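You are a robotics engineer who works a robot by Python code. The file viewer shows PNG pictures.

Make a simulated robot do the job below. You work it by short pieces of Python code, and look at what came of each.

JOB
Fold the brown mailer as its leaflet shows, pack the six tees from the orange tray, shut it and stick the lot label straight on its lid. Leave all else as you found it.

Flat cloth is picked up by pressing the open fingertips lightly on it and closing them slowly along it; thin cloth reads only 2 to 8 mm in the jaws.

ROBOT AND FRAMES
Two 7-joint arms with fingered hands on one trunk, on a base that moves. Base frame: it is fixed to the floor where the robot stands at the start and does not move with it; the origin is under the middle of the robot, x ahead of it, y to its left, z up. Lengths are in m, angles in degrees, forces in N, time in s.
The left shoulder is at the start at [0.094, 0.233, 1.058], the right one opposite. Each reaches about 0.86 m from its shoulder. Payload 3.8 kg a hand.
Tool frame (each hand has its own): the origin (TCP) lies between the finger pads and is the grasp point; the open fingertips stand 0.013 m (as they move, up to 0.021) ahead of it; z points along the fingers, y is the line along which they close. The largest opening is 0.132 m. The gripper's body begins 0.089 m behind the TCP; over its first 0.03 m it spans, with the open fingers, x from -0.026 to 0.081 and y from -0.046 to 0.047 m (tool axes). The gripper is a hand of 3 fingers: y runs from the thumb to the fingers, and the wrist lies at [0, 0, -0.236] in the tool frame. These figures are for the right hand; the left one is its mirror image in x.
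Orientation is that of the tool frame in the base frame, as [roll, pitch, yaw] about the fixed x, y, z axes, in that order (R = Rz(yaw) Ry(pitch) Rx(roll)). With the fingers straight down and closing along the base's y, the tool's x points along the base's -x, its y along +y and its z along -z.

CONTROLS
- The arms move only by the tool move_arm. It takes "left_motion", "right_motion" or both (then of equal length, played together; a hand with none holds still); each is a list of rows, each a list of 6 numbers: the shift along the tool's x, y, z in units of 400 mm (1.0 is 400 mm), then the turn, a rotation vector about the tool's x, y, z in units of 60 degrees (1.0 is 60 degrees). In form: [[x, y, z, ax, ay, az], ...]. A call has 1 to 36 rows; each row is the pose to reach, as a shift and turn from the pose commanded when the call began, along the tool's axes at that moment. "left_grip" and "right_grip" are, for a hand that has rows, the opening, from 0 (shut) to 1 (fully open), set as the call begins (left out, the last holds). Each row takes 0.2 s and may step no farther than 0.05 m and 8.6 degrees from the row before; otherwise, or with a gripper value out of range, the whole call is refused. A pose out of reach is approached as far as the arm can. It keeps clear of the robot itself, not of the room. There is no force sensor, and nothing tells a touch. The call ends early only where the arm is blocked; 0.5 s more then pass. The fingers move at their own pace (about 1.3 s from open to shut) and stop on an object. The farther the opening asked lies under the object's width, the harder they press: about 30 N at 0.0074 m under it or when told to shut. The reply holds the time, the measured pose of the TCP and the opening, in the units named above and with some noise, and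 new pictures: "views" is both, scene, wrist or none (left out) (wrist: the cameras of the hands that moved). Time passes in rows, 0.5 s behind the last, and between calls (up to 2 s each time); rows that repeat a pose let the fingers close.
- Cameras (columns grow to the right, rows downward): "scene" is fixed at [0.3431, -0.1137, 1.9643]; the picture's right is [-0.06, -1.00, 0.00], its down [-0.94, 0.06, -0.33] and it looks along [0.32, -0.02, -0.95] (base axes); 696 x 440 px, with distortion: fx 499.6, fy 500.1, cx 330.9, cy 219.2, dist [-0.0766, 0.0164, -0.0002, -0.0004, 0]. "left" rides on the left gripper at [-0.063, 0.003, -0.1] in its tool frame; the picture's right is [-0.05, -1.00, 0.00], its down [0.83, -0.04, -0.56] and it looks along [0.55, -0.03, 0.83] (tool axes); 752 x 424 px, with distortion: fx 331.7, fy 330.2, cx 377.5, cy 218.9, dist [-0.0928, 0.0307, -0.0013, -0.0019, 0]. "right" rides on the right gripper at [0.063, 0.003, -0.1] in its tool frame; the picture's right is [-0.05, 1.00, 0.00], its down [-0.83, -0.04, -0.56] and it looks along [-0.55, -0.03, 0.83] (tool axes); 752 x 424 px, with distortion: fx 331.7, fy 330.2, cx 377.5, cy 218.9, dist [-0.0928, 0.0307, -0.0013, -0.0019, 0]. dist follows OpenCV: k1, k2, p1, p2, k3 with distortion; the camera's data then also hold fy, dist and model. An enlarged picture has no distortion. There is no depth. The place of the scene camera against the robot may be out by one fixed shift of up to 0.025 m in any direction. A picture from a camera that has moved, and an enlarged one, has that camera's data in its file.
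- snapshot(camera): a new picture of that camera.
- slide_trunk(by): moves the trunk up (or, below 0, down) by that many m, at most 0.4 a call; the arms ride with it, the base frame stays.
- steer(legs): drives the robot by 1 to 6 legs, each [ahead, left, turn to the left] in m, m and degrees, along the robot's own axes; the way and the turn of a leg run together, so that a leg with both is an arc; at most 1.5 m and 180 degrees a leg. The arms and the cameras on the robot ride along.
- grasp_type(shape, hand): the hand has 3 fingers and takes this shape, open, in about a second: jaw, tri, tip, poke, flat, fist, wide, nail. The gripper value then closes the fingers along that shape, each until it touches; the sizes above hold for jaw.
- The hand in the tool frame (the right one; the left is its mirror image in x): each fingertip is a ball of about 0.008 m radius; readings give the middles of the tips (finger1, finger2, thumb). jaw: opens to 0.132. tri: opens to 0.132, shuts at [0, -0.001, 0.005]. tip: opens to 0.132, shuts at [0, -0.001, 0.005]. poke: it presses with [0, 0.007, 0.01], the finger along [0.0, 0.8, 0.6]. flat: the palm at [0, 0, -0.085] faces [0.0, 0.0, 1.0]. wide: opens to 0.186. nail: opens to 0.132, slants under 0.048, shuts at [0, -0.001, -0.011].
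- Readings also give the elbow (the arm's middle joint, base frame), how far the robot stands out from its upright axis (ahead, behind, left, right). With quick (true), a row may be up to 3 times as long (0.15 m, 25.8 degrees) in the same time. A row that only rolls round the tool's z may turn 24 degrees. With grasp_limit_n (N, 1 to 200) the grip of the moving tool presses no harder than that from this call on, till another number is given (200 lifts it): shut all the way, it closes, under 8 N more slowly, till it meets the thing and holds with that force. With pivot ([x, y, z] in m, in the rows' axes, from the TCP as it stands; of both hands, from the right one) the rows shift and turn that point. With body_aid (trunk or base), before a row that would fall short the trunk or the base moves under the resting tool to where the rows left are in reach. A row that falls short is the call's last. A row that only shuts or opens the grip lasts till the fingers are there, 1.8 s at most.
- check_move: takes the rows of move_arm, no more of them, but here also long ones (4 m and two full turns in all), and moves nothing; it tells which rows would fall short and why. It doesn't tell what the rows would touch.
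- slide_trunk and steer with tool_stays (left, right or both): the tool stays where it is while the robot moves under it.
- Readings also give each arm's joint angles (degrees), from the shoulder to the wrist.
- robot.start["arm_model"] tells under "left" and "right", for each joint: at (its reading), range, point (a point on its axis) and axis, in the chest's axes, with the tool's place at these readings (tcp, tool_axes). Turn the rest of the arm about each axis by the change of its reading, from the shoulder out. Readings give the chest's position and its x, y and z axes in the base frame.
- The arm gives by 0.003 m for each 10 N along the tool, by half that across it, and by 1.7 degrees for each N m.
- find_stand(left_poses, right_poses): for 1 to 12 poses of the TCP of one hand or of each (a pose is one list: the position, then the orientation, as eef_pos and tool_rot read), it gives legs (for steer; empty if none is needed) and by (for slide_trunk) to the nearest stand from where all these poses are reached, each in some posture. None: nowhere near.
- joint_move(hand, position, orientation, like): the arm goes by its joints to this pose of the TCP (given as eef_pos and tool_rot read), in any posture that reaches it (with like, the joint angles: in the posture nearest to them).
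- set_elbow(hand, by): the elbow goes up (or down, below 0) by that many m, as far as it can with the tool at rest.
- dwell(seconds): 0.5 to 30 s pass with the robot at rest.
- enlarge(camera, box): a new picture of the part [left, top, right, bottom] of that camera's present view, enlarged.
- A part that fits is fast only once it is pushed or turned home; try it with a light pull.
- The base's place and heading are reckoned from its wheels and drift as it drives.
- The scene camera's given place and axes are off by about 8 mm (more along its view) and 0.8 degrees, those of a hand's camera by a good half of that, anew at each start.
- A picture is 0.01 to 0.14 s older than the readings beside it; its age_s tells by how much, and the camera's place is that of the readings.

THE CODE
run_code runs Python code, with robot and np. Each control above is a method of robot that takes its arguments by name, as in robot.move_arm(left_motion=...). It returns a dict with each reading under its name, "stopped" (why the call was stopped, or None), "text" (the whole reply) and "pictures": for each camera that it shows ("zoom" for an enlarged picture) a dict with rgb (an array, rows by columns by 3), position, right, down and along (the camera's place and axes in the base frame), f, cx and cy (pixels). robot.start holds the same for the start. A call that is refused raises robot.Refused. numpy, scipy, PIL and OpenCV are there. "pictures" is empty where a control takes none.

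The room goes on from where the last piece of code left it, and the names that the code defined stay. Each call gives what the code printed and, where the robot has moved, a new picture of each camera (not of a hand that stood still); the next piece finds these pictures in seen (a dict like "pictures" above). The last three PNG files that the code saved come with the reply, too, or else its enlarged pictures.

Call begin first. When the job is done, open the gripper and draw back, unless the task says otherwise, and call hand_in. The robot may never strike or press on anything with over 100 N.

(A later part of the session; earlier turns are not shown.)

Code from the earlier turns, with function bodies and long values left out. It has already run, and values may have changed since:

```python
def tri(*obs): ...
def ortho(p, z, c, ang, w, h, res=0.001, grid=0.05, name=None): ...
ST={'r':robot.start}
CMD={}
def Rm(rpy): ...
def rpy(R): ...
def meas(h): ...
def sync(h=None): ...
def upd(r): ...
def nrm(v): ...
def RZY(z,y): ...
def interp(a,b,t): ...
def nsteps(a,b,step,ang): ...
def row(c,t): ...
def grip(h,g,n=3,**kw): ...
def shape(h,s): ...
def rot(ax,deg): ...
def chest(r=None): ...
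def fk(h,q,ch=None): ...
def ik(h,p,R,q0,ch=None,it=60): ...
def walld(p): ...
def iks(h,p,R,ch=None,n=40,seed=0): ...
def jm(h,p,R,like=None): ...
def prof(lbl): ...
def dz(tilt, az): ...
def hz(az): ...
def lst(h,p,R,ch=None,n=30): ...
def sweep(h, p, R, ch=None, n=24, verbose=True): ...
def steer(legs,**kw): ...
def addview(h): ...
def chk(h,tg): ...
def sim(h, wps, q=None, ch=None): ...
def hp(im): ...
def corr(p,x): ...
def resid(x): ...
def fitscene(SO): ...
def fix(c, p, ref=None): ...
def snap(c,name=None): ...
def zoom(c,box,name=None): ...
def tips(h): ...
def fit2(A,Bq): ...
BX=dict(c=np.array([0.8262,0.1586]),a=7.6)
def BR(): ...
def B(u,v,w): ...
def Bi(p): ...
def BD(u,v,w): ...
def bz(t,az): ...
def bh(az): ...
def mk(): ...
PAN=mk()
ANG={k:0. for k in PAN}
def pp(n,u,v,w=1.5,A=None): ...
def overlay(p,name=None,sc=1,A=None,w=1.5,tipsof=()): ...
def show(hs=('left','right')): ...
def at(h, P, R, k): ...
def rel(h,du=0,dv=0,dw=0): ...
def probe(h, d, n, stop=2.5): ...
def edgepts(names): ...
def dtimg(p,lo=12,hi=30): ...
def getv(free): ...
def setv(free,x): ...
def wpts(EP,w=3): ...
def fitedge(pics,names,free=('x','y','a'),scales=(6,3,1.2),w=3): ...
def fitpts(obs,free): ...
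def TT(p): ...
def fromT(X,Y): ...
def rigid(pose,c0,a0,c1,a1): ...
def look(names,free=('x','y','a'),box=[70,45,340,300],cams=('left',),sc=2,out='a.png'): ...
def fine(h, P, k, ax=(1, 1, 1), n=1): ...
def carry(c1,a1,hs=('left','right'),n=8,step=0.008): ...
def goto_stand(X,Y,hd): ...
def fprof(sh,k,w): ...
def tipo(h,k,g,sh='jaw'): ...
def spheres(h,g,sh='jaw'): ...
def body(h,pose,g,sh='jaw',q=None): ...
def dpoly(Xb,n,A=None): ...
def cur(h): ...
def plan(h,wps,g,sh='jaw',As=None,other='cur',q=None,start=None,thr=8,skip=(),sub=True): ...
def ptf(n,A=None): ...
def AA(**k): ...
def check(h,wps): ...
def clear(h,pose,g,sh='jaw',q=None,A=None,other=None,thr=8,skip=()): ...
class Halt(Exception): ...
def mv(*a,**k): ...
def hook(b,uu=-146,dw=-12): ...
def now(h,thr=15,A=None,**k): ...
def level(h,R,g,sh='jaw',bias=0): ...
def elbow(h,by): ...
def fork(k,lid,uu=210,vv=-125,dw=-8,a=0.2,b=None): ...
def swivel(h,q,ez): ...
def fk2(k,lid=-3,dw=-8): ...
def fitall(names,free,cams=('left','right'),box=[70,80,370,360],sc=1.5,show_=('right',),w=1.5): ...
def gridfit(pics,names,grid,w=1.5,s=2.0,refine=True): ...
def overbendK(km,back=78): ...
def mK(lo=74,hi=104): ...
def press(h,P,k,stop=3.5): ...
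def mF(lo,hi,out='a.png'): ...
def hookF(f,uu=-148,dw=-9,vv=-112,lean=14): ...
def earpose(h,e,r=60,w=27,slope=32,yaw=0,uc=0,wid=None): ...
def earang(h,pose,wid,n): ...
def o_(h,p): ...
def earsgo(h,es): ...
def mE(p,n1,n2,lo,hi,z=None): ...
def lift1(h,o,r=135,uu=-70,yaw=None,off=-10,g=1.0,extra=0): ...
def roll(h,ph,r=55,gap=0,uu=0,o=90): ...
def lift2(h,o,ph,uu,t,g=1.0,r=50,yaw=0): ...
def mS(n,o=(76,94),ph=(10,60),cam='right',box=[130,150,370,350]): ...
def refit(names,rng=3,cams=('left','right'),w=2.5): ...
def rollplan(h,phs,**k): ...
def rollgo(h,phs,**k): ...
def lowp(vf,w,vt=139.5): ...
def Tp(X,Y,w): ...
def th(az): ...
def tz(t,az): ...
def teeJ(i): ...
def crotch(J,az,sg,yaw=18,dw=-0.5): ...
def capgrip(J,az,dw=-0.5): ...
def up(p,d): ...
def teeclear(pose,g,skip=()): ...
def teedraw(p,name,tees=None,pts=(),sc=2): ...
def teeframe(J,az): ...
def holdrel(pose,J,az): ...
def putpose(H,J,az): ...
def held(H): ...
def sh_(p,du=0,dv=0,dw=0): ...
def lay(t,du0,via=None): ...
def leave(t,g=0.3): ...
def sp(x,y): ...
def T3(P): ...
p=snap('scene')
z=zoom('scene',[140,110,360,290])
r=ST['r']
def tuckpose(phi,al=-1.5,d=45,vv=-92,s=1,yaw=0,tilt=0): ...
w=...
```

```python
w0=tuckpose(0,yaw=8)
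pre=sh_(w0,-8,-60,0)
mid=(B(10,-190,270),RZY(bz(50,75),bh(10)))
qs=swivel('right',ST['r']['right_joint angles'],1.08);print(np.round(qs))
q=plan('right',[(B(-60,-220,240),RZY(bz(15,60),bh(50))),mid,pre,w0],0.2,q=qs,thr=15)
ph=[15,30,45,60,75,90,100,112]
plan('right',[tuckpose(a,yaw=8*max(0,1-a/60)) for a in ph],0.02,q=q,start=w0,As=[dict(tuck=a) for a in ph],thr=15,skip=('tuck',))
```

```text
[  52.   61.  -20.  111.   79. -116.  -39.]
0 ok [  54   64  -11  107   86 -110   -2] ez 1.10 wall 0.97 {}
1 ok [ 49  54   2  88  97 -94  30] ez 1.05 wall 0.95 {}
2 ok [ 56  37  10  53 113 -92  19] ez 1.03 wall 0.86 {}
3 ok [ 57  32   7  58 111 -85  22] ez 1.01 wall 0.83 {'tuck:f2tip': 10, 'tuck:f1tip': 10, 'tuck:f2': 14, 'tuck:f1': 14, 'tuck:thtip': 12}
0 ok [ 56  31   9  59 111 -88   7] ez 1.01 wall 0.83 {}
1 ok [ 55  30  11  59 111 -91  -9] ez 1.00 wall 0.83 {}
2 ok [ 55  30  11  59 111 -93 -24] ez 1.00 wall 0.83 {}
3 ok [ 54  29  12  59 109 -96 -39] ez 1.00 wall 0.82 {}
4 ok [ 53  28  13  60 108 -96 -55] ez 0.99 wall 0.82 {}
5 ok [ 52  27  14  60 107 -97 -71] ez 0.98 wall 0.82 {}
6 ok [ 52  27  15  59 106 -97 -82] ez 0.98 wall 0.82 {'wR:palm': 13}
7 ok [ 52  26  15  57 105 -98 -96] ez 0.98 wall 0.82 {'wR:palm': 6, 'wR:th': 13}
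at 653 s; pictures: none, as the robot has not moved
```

```python
w1=(B(-40,-210,250),RZY(bz(35,70),bh(25)))
plan('right',[w1],0.2,thr=15)
mv(right=[w1],rg=0.2)
elbow('right',1.07-ST['r']['right_elbow'][2])
plan('right',[mid,pre],0.2,thr=15);check('right',[mid,pre,w0])
mv(right=[mid,pre],hold=1)
pr=snap('right');overlay(pr,'o.png',1.5)
```

```text
0 ok [ 65  91 -46 104 120 -66  11] ez 1.22 wall 1.03 {}
right B [ -40.6 -209.7  250.5] w 0.027 err [-0.6  0.3  0.5] 0.3deg elb z 1.220 wall 1.04 q [ 65  91 -46 104 120 -65  11] tips [[-24.9, -192.6, 260.0], [-16.1, -212.0, 249.0], [-59.8, -212.0, 238.8]]
right B [ -40.7 -210.9  249.5] w 0.027 err [-0.7 -0.9 -0.5] 0.2deg elb z 1.069 wall 0.98 q [ 44  61   1 103  93 -98  21] tips [[-25.2, -193.8, 259.0], [-16.2, -213.2, 248.0], [-60.0, -213.3, 237.8]]
0 ok [ 49  55   2  89  98 -94  30] ez 1.06 wall 0.95 {}
1 ok [ 56  38   9  54 114 -91  19] ez 1.03 wall 0.86 {}
every row is in reach
right fingertips at the last pose, as now bent (base frame): [[0.834, -0.081, 1.096], [0.833, -0.081, 1.072], [0.791, -0.076, 1.086]]
right B [  85.2 -155.8  284.5] w 0.027 err [ 1.   0.7 -0.8] 0.4deg elb z 1.026 wall 0.86 q [ 56  37   9  53 114 -91  19] tips [[107.4, -154.2, 295.8], [106.3, -153.9, 271.8], [63.8, -148.5, 285.5]]
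at 660 s; pictures: scene, right, o.png
```

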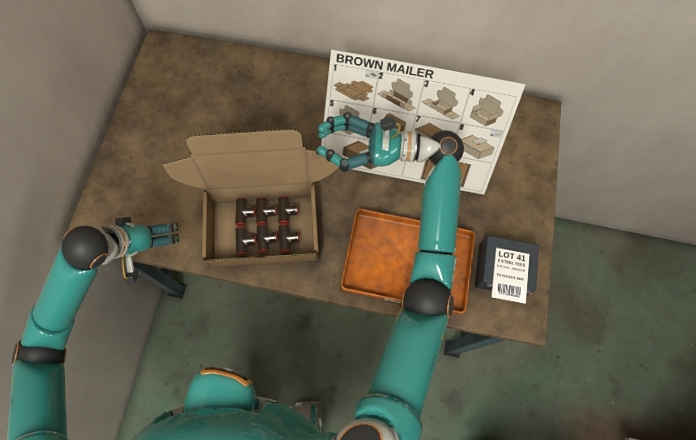

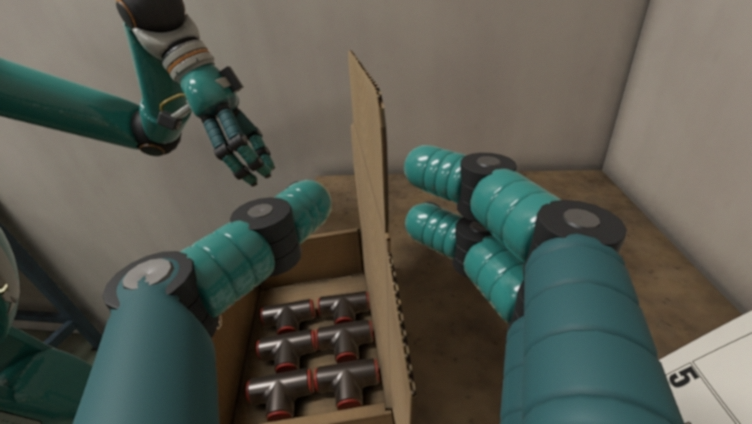

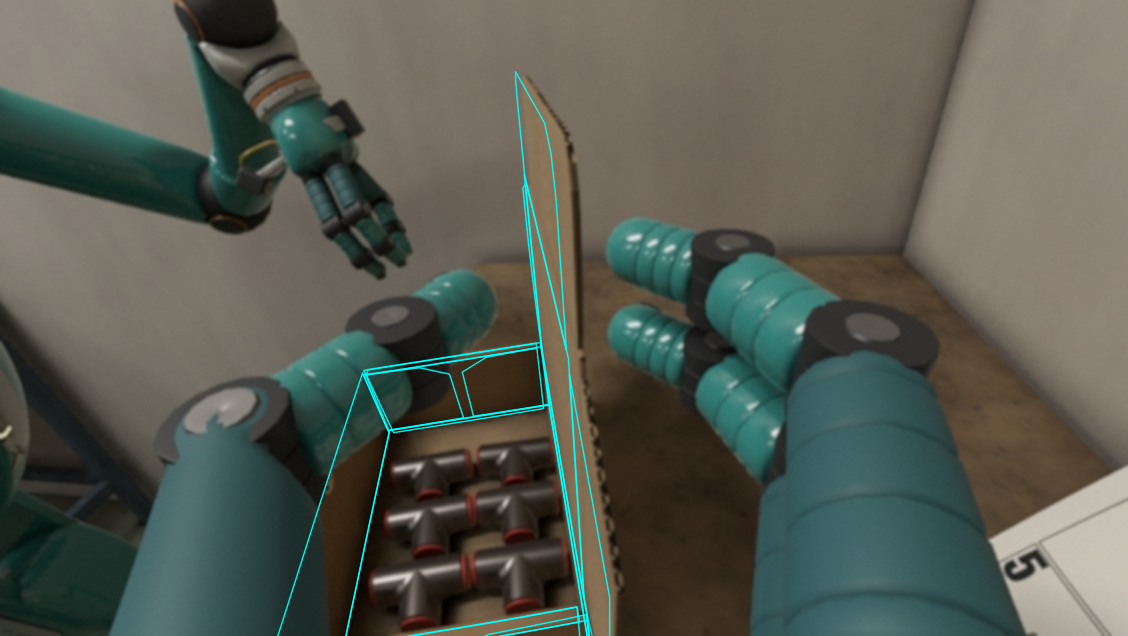

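```python
ANG['lid']=-3.3
w0=tuckpose(0,al=-3.3,yaw=8)
mv(right=[sh_(w0,-5,-35,0),w0],step=0.015,hold=1)
grip('right',0,n=4,grasp_limit_n=20);show(('right',))
def tp(a): return sh_(tuckpose(a,al=-3.3+3.3*min(1,a/40),yaw=8*max(0,1-a/60)),0,0,-1.0*min(1,a/10))
mv(right=[tp(a) for a in range(5,46,5)],ang=5.5,hold=1)
ANG.update(tuck=45,lid=0)
pr=snap('right');overlay(pr,'o.png',1.5)
```

```text
right B [ 98.5 -94.9 285.2] w 0.027 err [-0.2  1.7  0.3] 0.6deg elb z 1.021 wall 0.83 q [ 58  32   6  56 111 -86  22] tips [[121.0, -93.2, 295.8], [119.1, -92.8, 271.9], [77.1, -87.6, 286.9]]
right B [ 98.3 -94.5 285.1] w 0.0 err [-0.4  2.1  0.2] 0.5deg elb z 1.021 wall 0.83 q [ 58  32   6  56 111 -86  22] tips [[104.7, -89.7, 296.0], [104.3, -90.4, 272.5], [90.4, -90.2, 286.6]]
right B [ 54.3 -96.  278.5] w 0.0 err [-0.9  0.6  6.4] 1.1deg elb z 0.993 wall 0.83 q [ 54  29  12  61 111 -93 -25] tips [[51.6, -90.0, 292.7], [65.1, -91.1, 272.8], [47.6, -92.4, 273.4]]
at 666 s; pictures: scene, right, o.png
```

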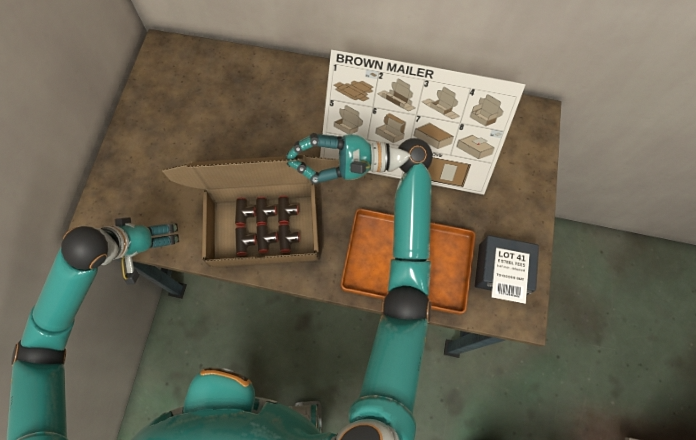

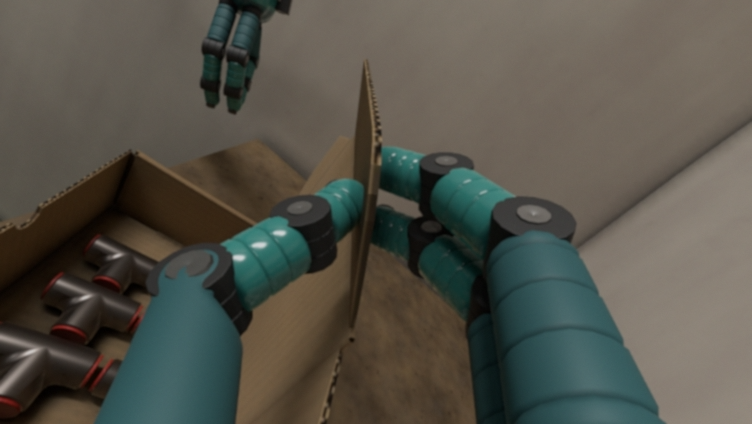

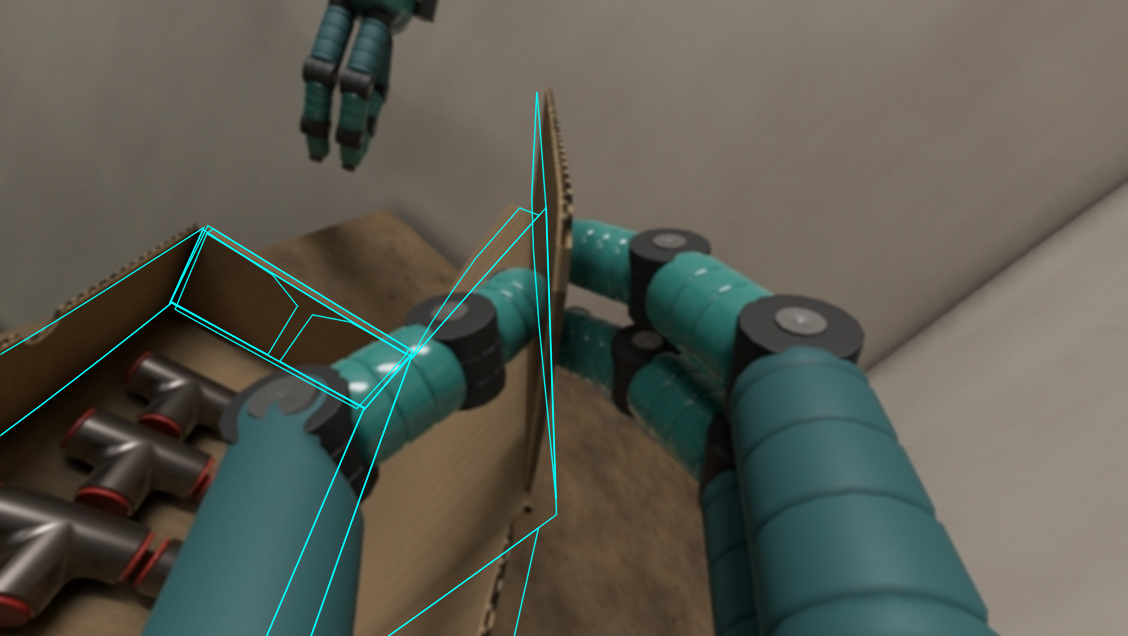

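```python
z=zoom('scene',[140,110,360,290]);pl=snap('left')
gridfit([z,pr,pl],['tuck','wL','wR'],dict(lid=np.arange(-3,12,1.5),tuck=np.arange(20,50,3.)))
overlay(z,'o.png',1.5);overlay(pr,'o2.png',1.5);overlay(pl,'o3.png',1.5)
upd(robot.dwell(seconds=0.5));show(('right',));print(chest())
```

```text
fit {'lid': 3.7, 'tuck': 30.2} inliers 295 of 455
right B [ 54.3 -96.  278.4] w 0.0 err [-0.9  0.6  6.3] 1.1deg elb z 0.993 wall 0.83 q [ 54  29  12  61 111 -93 -25] tips [[51.5, -90.0, 292.6], [65.1, -91.0, 272.8], [47.6, -92.4, 273.2]]
(array([0.1839, 0.0613, 1.1744]), array([[ 0.9828, -0.0502,  0.1775],
       [ 0.0493,  0.9987,  0.0093],
       [-0.1777, -0.0004,  0.9841]]))
at 667 s; pictures: scene, o.png, o2.png, o3.png
```

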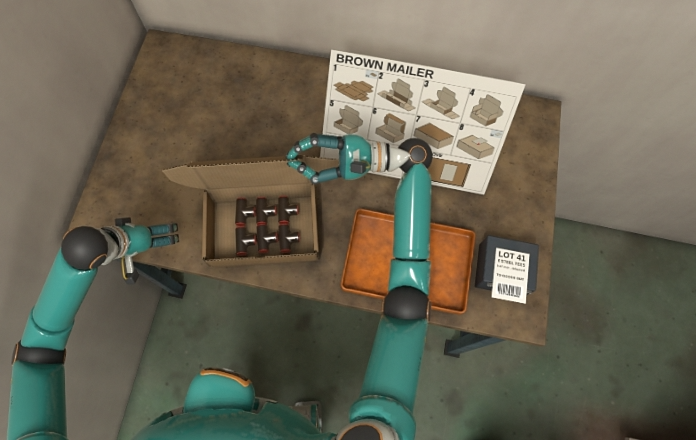

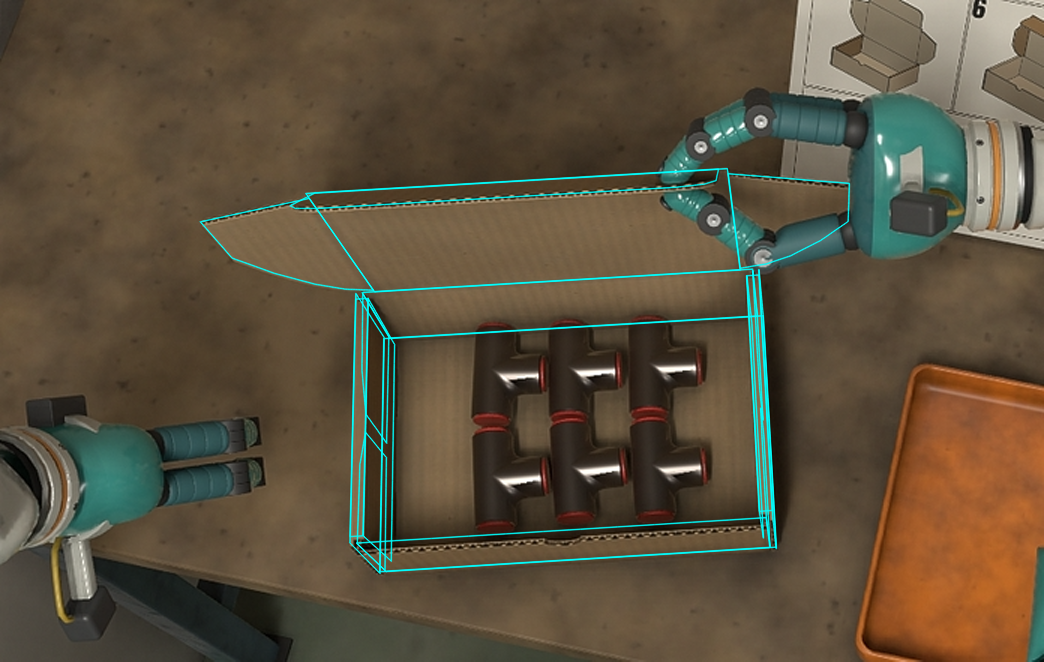

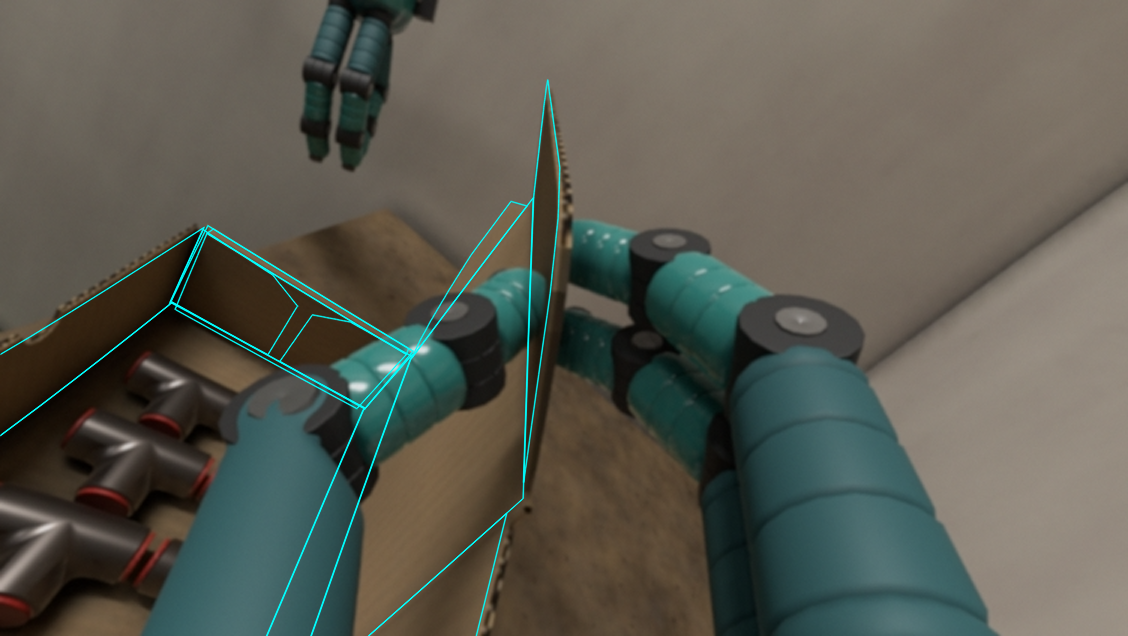

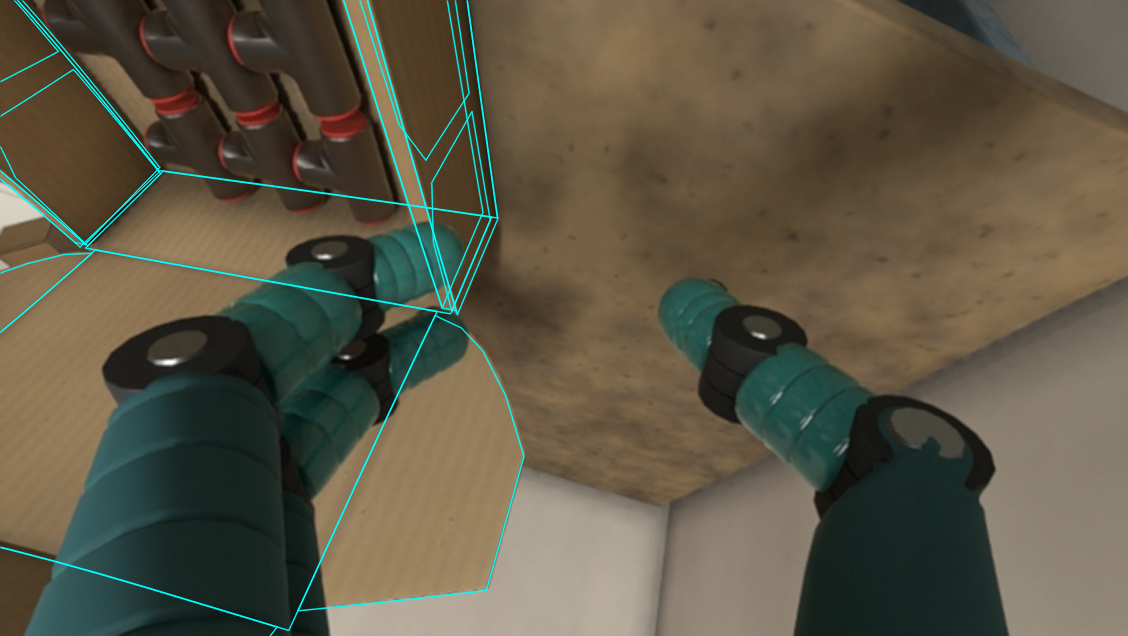

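```python
mv(right=[tp(a) for a in range(50,86,5)],ang=5.5,hold=1)
def fitlid(lr,tr,names=('tuck','wL','wR'),cams=('right','left'),save=True,**more):
    z=zoom('scene',[140,110,360,290]);ps=[snap(c) for c in cams]
    g={}
    if lr is not None: g['lid']=np.array(lr,float)
    if tr is not None: g['tuck']=np.array(tr,float)
    g.update({k:np.array(v,float) for k,v in more.items()})
    gridfit([z]+ps,list(names),g)
    if save:
        overlay(z,'o.png',1.5)
        for i,p in enumerate(ps): overlay(p,'o%d.png'%(i+2),1.3)
    return [z]+ps
fitlid(np.arange(-4,8,1.5),np.arange(66,90,3),cams=('right',));
```

```text
right B [ 40.3 -95.8 247.7] w 0.0 err [-1.2  0.7  3. ] 0.7deg elb z 0.980 wall 0.82 q [ 51  27  15  62 107 -97 -66] tips [[29.0, -90.0, 254.8], [52.7, -91.0, 251.0], [39.6, -92.2, 239.1]]
fit {'lid': 1.0, 'tuck': 82.3} inliers 208 of 368
at 669 s; pictures: scene, right, o.png, o2.png
```

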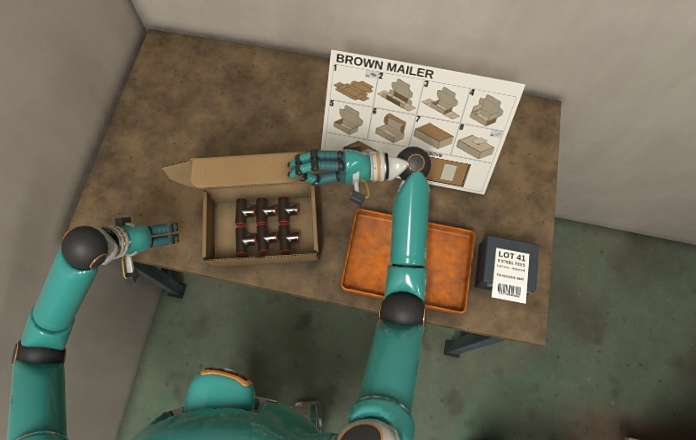

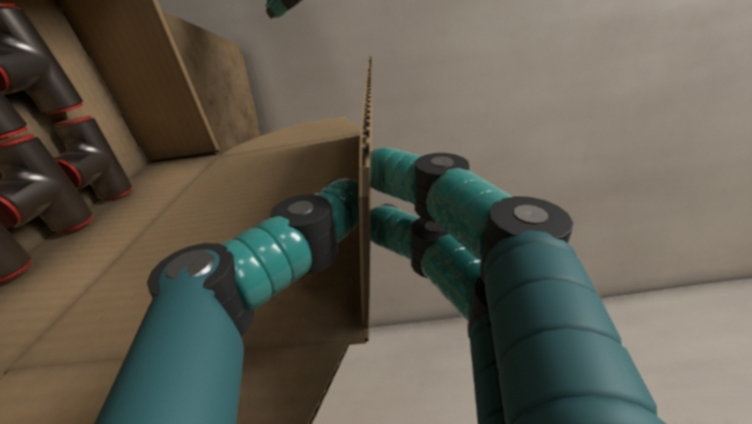

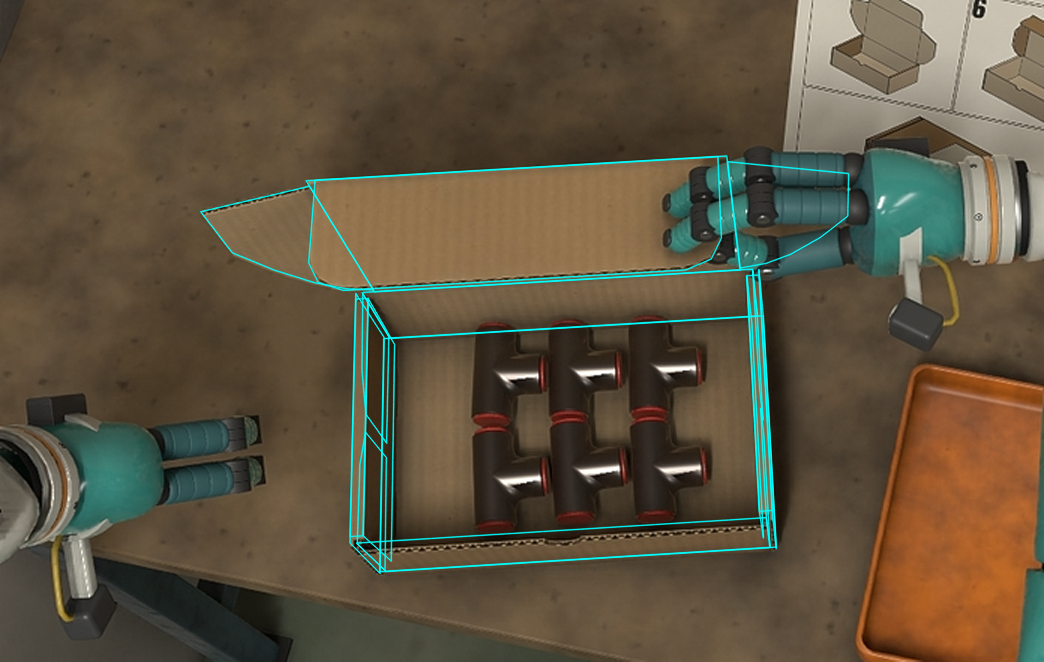

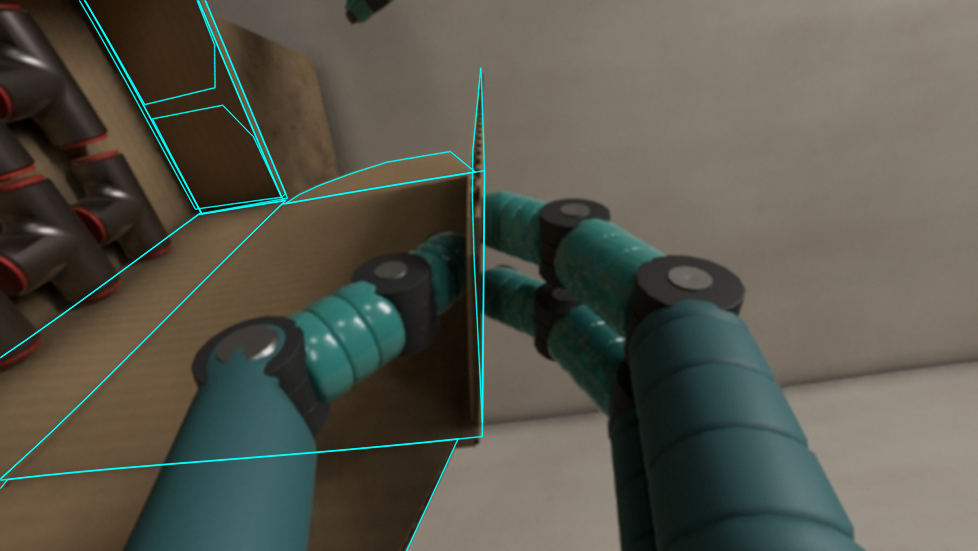

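```python
def tp2(a): return sh_(tuckpose(a,al=1,tilt=6*np.clip((a-90)/28,0,1)),0,0,-1)
ph=[90,95,100,105,110,114,118]
plan('right',[tp2(a) for a in ph],0.02,As=[dict(tuck=a,lid=1) for a in ph],thr=10,skip=('tuck',))
mv(right=[tp2(a) for a in ph],ang=5.5,hold=3)
fitlid(np.arange(-4,8,1.5),np.arange(100,124,3),cams=('right',));
mv(right=[tp2(a) for a in (110,100,90,83,77)],ang=5.5,hold=1)
grip('right',0.2,n=3)
fitlid(np.arange(-6,8,1.5),np.arange(60,95,3),cams=('right',));
```

```text
0 ok [ 51  27  15  62 106 -97 -72] ez 0.98 wall 0.82 {}
1 ok [ 49  26  15  64 106 -96 -77] ez 0.97 wall 0.82 {}
2 ok [ 49  25  16  65 105 -95 -82] ez 0.97 wall 0.82 {}
3 ok [ 48  25  17  65 105 -94 -87] ez 0.96 wall 0.82 {}
4 ok [ 47  24  17  65 104 -94 -93] ez 0.96 wall 0.82 {}
5 ok [ 47  23  18  65 104 -93 -97] ez 0.96 wall 0.82 {}
6 ok [  46   23   18   65  104  -93 -102] ez 0.95 wall 0.82 {}
right B [ 43.1 -95.8 220.1] w 0.0 err [0.1 0.7 1.5] 0.7deg elb z 0.953 wall 0.82 q [  47   23   19   65  104  -94 -102] tips [[30.3, -88.8, 220.1], [52.0, -91.3, 231.2], [47.6, -92.2, 212.7]]
fit {'lid': 1.0, 'tuck': 117.2} inliers 237 of 376
right B [ 39.6 -96.2 250. ] w 0.0 err [-0.   0.3 -0.1] 0.4deg elb z 0.979 wall 0.83 q [ 51  28  13  63 109 -95 -58] tips [[28.6, -91.3, 257.3], [53.3, -90.7, 252.2], [37.9, -92.7, 241.5]]
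fit {'lid': -0.9, 'tuck': 77.4} inliers 235 of 368
at 675 s; pictures: scene, right, o.png, o2.png
```

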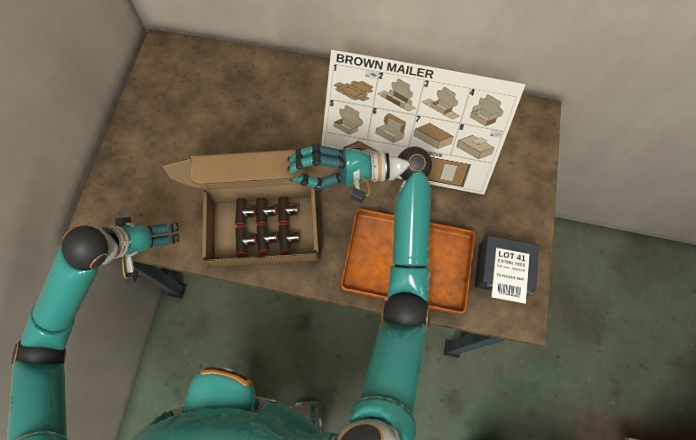

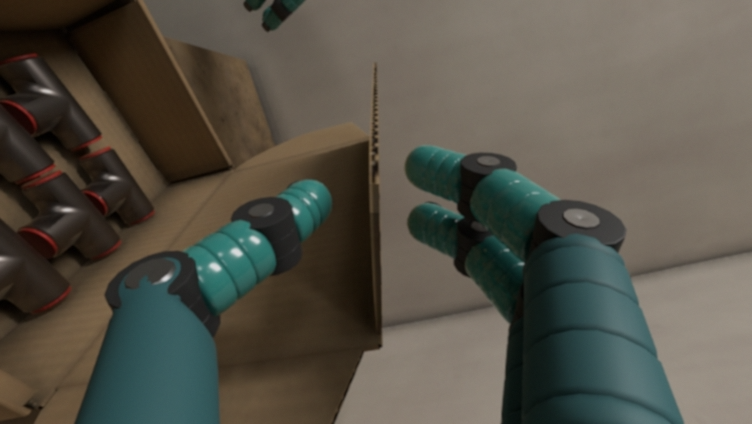

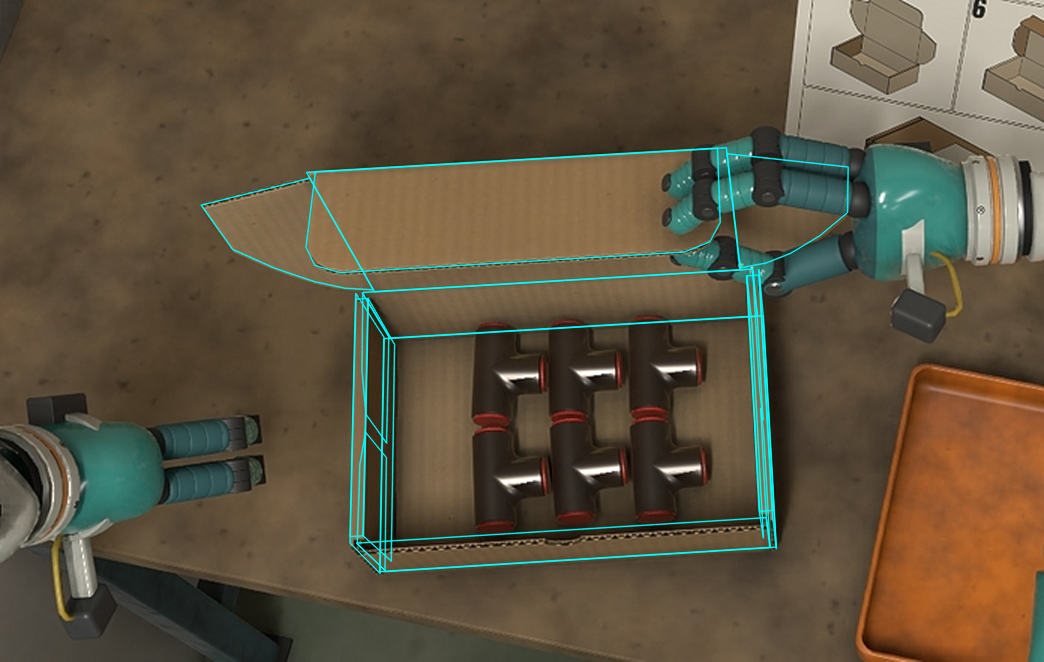

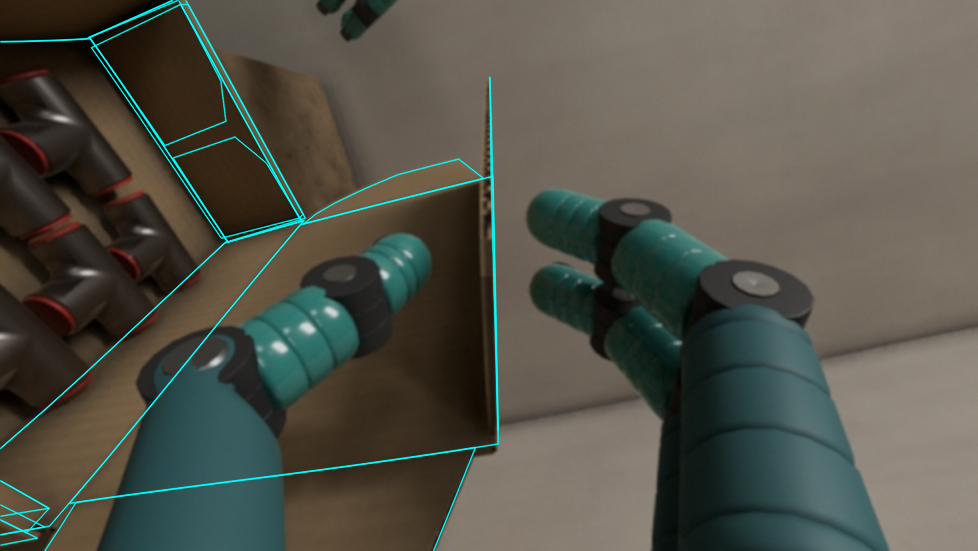

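```python
def wingpose(h,phi,al,a=105,d=50,gam=42,lead=0,lag=0,back=0):
    s=-1 if h=='right' else 1;nm='wR' if h=='right' else 'wL'
    A=AA(lid=al,**{nm:phi});P=pp(nm,160+a,s*(118+d),1.5,A)
    R,_=ptf(nm,AA(lid=al,**{nm:phi+lead}));n=R[:,2];e=R[:,0];o=s*R[:,1]
    z=-o*np.cos(np.radians(gam))-e*np.sin(np.radians(gam));l=np.radians(lag)
    z2=z*np.cos(l)+n*np.sin(l);y2=-n*np.cos(l)+z*np.sin(l)
    Rt=RZY(BR()@z2,BR()@y2);return (B(*P)-Rt@np.array([0,-0.0005,0.0045+back/1000]),Rt)
def wstep(phi):
    return dict(lead=np.interp(phi,[0,8,35,60],[0,15,15,0]),lag=np.interp(phi,[55,100],[0,25]))
seq=[(p,np.interp(p,[0,20,60],[-0.9,3,2])) for p in (10,20,35,50,65,80,90,100)]+[(100,a) for a in (15,25,35,45,52)]
Q={}
c=CMD['right'];out=(c[0]-0.075*c[1][:,2],c[1])
preR=wingpose('right',0,-0.9,back=45);preL=wingpose('left',0,-0.9,back=45)
apR=[out,(B(45,-230,240),RZY(bz(65,85),bh(0))),preR,wingpose('right',0,-0.9)]
apL=[(B(20,225,215),RZY(bz(35,-60),bh(-20))),preL,wingpose('left',0,-0.9)]
for h,ap in (('right',apR),('left',apL)):
    print(h,'approach');q=plan(h,ap,0.2,thr=12,skip=())
    nm='wR' if h=='right' else 'wL'
    print('fold');Q[h]=plan(h,[wingpose(h,p,al,**wstep(p)) for p,al in seq],0.02,q=q,start=ap[-1],As=[dict(lid=al,wL=p,wR=p) for p,al in seq],thr=12,skip=(nm,),other=None)
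```

```text
right approach
0 ok [  53   35   16   53  111 -104  -63] ez 1.01 wall 0.86 {'tuck:f1tip': 8, 'tuck:f2tip': 9}
1 ok [  54   49    3   58  106 -101   16] ez 1.06 wall 0.92 {}
2 ok [  73   46  -13   37   91 -105    8] ez 1.12 wall 0.85 {}
3 ok [  69   43  -13   44   91 -101   12] ez 1.09 wall 0.85 {}
fold
0 ok [ 49  48  -6  82  85 -82  47] ez 1.03 wall 0.92 {}
1 ok [ 41  49  -4  95  78 -75  61] ez 1.01 wall 0.94 {}
2 ok [ 37  49  -5 109  63 -72  85] ez 1.00 wall 0.95 {}
3 ok [ 36  48  -7 114  55 -74  96] ez 0.99 wall 0.95 {}
4 ok [ 36  46  -7 117  52 -77 104] ez 0.98 wall 0.94 {}
5 ok [ 36  42  -8 120  44 -79 116] ez 0.97 wall 0.92 {}
6 ok [ 36  39  -8 122  38 -81 124] ez 0.96 wall 0.91 {}
7 ok [ 35  35  -9 123  31 -82 131] ez 0.94 wall 0.89 {}
8 ok [ 22  33 -12 130  17 -66 129] ez 0.91 wall 0.92 {}
9 ok [ 13  30 -13 131   6 -50 127] ez 0.89 wall 0.92 {}
10 ok [  4  25 -14 127  -5 -31 126] ez 0.87 wall 0.92 {}
11 ok [ -1  18 -13 119 -14 -10 124] ez 0.86 wall 0.89 {}
12 ok [ -3  11 -10 112 -19   5 122] ez 0.85 wall 0.87 {'oR:f2': 2, 'sR:f2': 2, 'iR:f2': 5, 'F:th': 9, 'eFR:f2': 8, 'oR:f2tip': 11, 'sR:f2tip': 7, 'iR:f2tip': 7, 'TRAY:neck': 3, 'TRAY:palm': 9}
left approach
0 ok [  58   22    6   94   52 -113   15] ez 1.00 wall 0.18 {}
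1 ok [  80   22   12   36   58 -108   11] ez 1.11 wall 0.20 {'wL:f1tip': 9}
2 ok [  77   18   11   39   57 -105   12] ez 1.09 wall 0.22 {}
fold
0 ok [  59   12   13   80   49 -100   43] ez 0.98 wall 0.23 {}
1 ok [ 52   8  11  93  42 -98  52] ez 0.95 wall 0.25 {}
2 ok [ 48   3   8 105  28 -96  67] ez 0.93 wall 0.28 {}
3 ok [ 46   1   5 109  21 -97  73] ez 0.92 wall 0.30 {}
4 ok [ 45  -2   4 111  17 -97  79] ez 0.92 wall 0.31 {}
5 ok [ 44  -7   3 113  10 -96  87] ez 0.91 wall 0.34 {}
6 ok [ 42 -10   2 114   5 -94  93] ez 0.91 wall 0.36 {}
7 ok [ 40 -14   0 114  -1 -90  98] ez 0.91 wall 0.38 {}
8 ok [ 25 -13  -8 121  -1 -72  94] ez 0.87 wall 0.39 {}
9 ok [ 15 -11 -13 122   0 -53  91] ez 0.86 wall 0.39 {}
10 ok [  7  -7 -17 119   2 -33  89] ez 0.85 wall 0.38 {}
11 ok [  4  -3 -19 111   4 -12  87] ez 0.85 wall 0.36 {}
12 ok [  4   0 -21 104   4   3  87] ez 0.85 wall 0.35 {'oL:f2': 2, 'sL:f2': 2, 'iL:f2': 5, 'F:th': 9, 'eFL:f2': 8, 'oL:f2tip': 11, 'sL:f2tip': 7, 'iL:f2tip': 7}
at 675 s; pictures: none, as the robot has not moved
```

```python
WK=dict(a=111,d=49,gam=50)
seq=[(p,np.interp(p,[0,20,60],[-0.9,3,2])) for p in (10,20,35,50,65,80,90,100)]+[(100,a) for a in (15,25,35,42,48)]+[(90,48)]
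preR=wingpose('right',0,-0.9,back=45,**WK);preL=wingpose('left',0,-0.9,back=45,**WK)
apR=[out,(B(45,-225,260),RZY(bz(58,85),bh(0))),preR,wingpose('right',0,-0.9,**WK)]
apL=[(B(25,225,235),RZY(bz(33,-65),bh(-15))),preL,wingpose('left',0,-0.9,**WK)]
for h,ap in (('right',apR),('left',apL)):
    print(h,'approach');q=plan(h,ap,0.2,thr=12,skip=())
    nm='wR' if h=='right' else 'wL'
    print('fold');Q[h]=plan(h,[wingpose(h,p,al,**wstep(p),**WK) for p,al in seq],0.02,q=q,start=ap[-1],As=[dict(lid=al,wL=p,wR=p) for p,al in seq],thr=14,skip=(nm,),other=None)
for p,al in seq:
    a=body('left',wingpose('left',p,al,**wstep(p),**WK),0.02);b=body('right',wingpose('right',p,al,**wstep(p),**WK),0.02)
    print(round((np.linalg.norm(a[1][:,None]-b[1][None],axis=2)*1000-a[2][:,None]-b[2][None]).min()),end=' ')
```

```text
right approach
0 ok [  53   35   16   53  111 -104  -63] ez 1.01 wall 0.86 {'tuck:f1tip': 8, 'tuck:f2tip': 9}
1 ok [  57   52    0   61  102 -102   20] ez 1.08 wall 0.92 {}
2 ok [  76   46  -17   42   88 -106   13] ez 1.13 wall 0.85 {}
3 ok [  71   44  -17   48   87 -102   16] ez 1.11 wall 0.84 {}
fold
0 ok [ 54  49 -11  81  82 -87  52] ez 1.05 wall 0.91 {}
1 ok [ 48  51  -9  94  76 -82  66] ez 1.04 wall 0.93 {}
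2 ok [ 44  51 -10 106  64 -81  89] ez 1.02 wall 0.94 {}
3 ok [ 44  50 -11 111  58 -82  99] ez 1.02 wall 0.94 {}
4 ok [ 44  48 -11 112  56 -84 107] ez 1.01 wall 0.93 {}
5 ok [ 43  45 -10 115  51 -86 120] ez 1.00 wall 0.92 {}
6 ok [ 42  42 -10 117  47 -86 128] ez 0.99 wall 0.91 {'tuck:th': 13}
7 ok [ 41  40 -11 119  41 -86 136] ez 0.97 wall 0.90 {'tuck:th': 10}
8 ok [ 28  39 -12 129  27 -73 135] ez 0.94 wall 0.93 {'tuck:th': 10}
9 ok [ 18  36 -14 132  14 -60 133] ez 0.91 wall 0.94 {'tuck:th': 10}
10 ok [  9  32 -15 131   2 -43 131] ez 0.89 wall 0.94 {'tuck:th': 10}
11 ok [  3  28 -16 127  -7 -30 130] ez 0.88 wall 0.93 {'tuck:th': 10}
12 ok [ -1  23 -15 123 -13 -18 130] ez 0.87 wall 0.92 {'tuck:th': 10}
13 ok [  1  29 -16 124 -13 -21 128] ez 0.88 wall 0.95 {'tuck:th': 11}
left approach
0 ok [  63   26    2   88   58 -113   22] ez 1.03 wall 0.17 {}
1 ok [  83   23    2   38   60 -108   15] ez 1.13 wall 0.20 {}
2 ok [  79   20    1   41   59 -104   16] ez 1.10 wall 0.21 {}
fold
0 ok [  63   17    3   78   51 -101   49] ez 1.01 wall 0.21 {}
1 ok [  57   15    3   90   44 -100   60] ez 0.98 wall 0.22 {}
2 ok [  53   12    0  101   33 -100   76] ez 0.96 wall 0.24 {}
3 ok [  52    9   -2  104   27 -102   83] ez 0.95 wall 0.25 {}
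4 ok [  52    7   -2  106   24 -103   90] ez 0.95 wall 0.27 {}
5 ok [  50    2   -2  108   18 -102   99] ez 0.94 wall 0.29 {}
6 ok [  49   -1   -2  109   14 -101  106] ez 0.93 wall 0.31 {'tuck:th': 13}
7 ok [ 47  -4  -3 111   9 -99 111] ez 0.93 wall 0.33 {'tuck:th': 10}
8 ok [ 33  -3 -11 121   4 -83 109] ez 0.88 wall 0.33 {'tuck:th': 10}
9 ok [ 22  -2 -16 124   1 -67 106] ez 0.86 wall 0.33 {'tuck:th': 10}
10 ok [ 13   0 -20 123  -2 -47 105] ez 0.85 wall 0.33 {'tuck:th': 10}
11 ok [  8   1 -22 120  -5 -33 104] ez 0.85 wall 0.34 {'tuck:th': 10}
12 ok [  5   2 -22 115  -7 -20 104] ez 0.85 wall 0.34 {'tuck:th': 10}
13 ok [  7   7 -23 118  -7 -25 102] ez 0.85 wall 0.31 {'tuck:th': 11}
308 301 266 238 212 182 163 144 144 144 144 144 144 163
at 675 s; pictures: none, as the robot has not moved
```

```python
mv(right=apR[:3],hold=1)
check('left',apL)
mv(left=apL[:2],lg=0.2,hold=1)
ps=fitlid(np.arange(-4,3,1.),None,names=('wL','wR','tuck'),wL=[-4,0,4],wR=[-4,0,4])
```

```text
right B [  88.4 -198.4  229. ] w 0.0263 err [-0.4  0.4  0.7] 0.3deg elb z 1.134 wall 0.84 q [  76   46  -15   42   86 -106   13] tips [[109.5, -185.0, 231.6], [110.4, -203.8, 216.8], [66.1, -196.4, 226.4]]
every row is in reach
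left fingertips at the last pose, as now bent (base frame): [[0.838, 0.17, 0.996], [0.838, 0.189, 0.981], [0.775, 0.18, 0.991]]
left B [ 85.5 199.6 226.1] w 0.0259 err [-3.3  0.8 -2.2] 0.1deg elb z 1.133 wall 0.17 q [  83   30  -17   40   80 -101   19] tips [[107.0, 186.4, 229.3], [106.3, 205.5, 214.0], [63.6, 196.9, 223.5]]
fit {'lid': -1.1, 'wL': 0.3, 'wR': -0.7} inliers 286 of 331
at 683 s; pictures: scene, right, left, o.png, o2.png, o3.png
```

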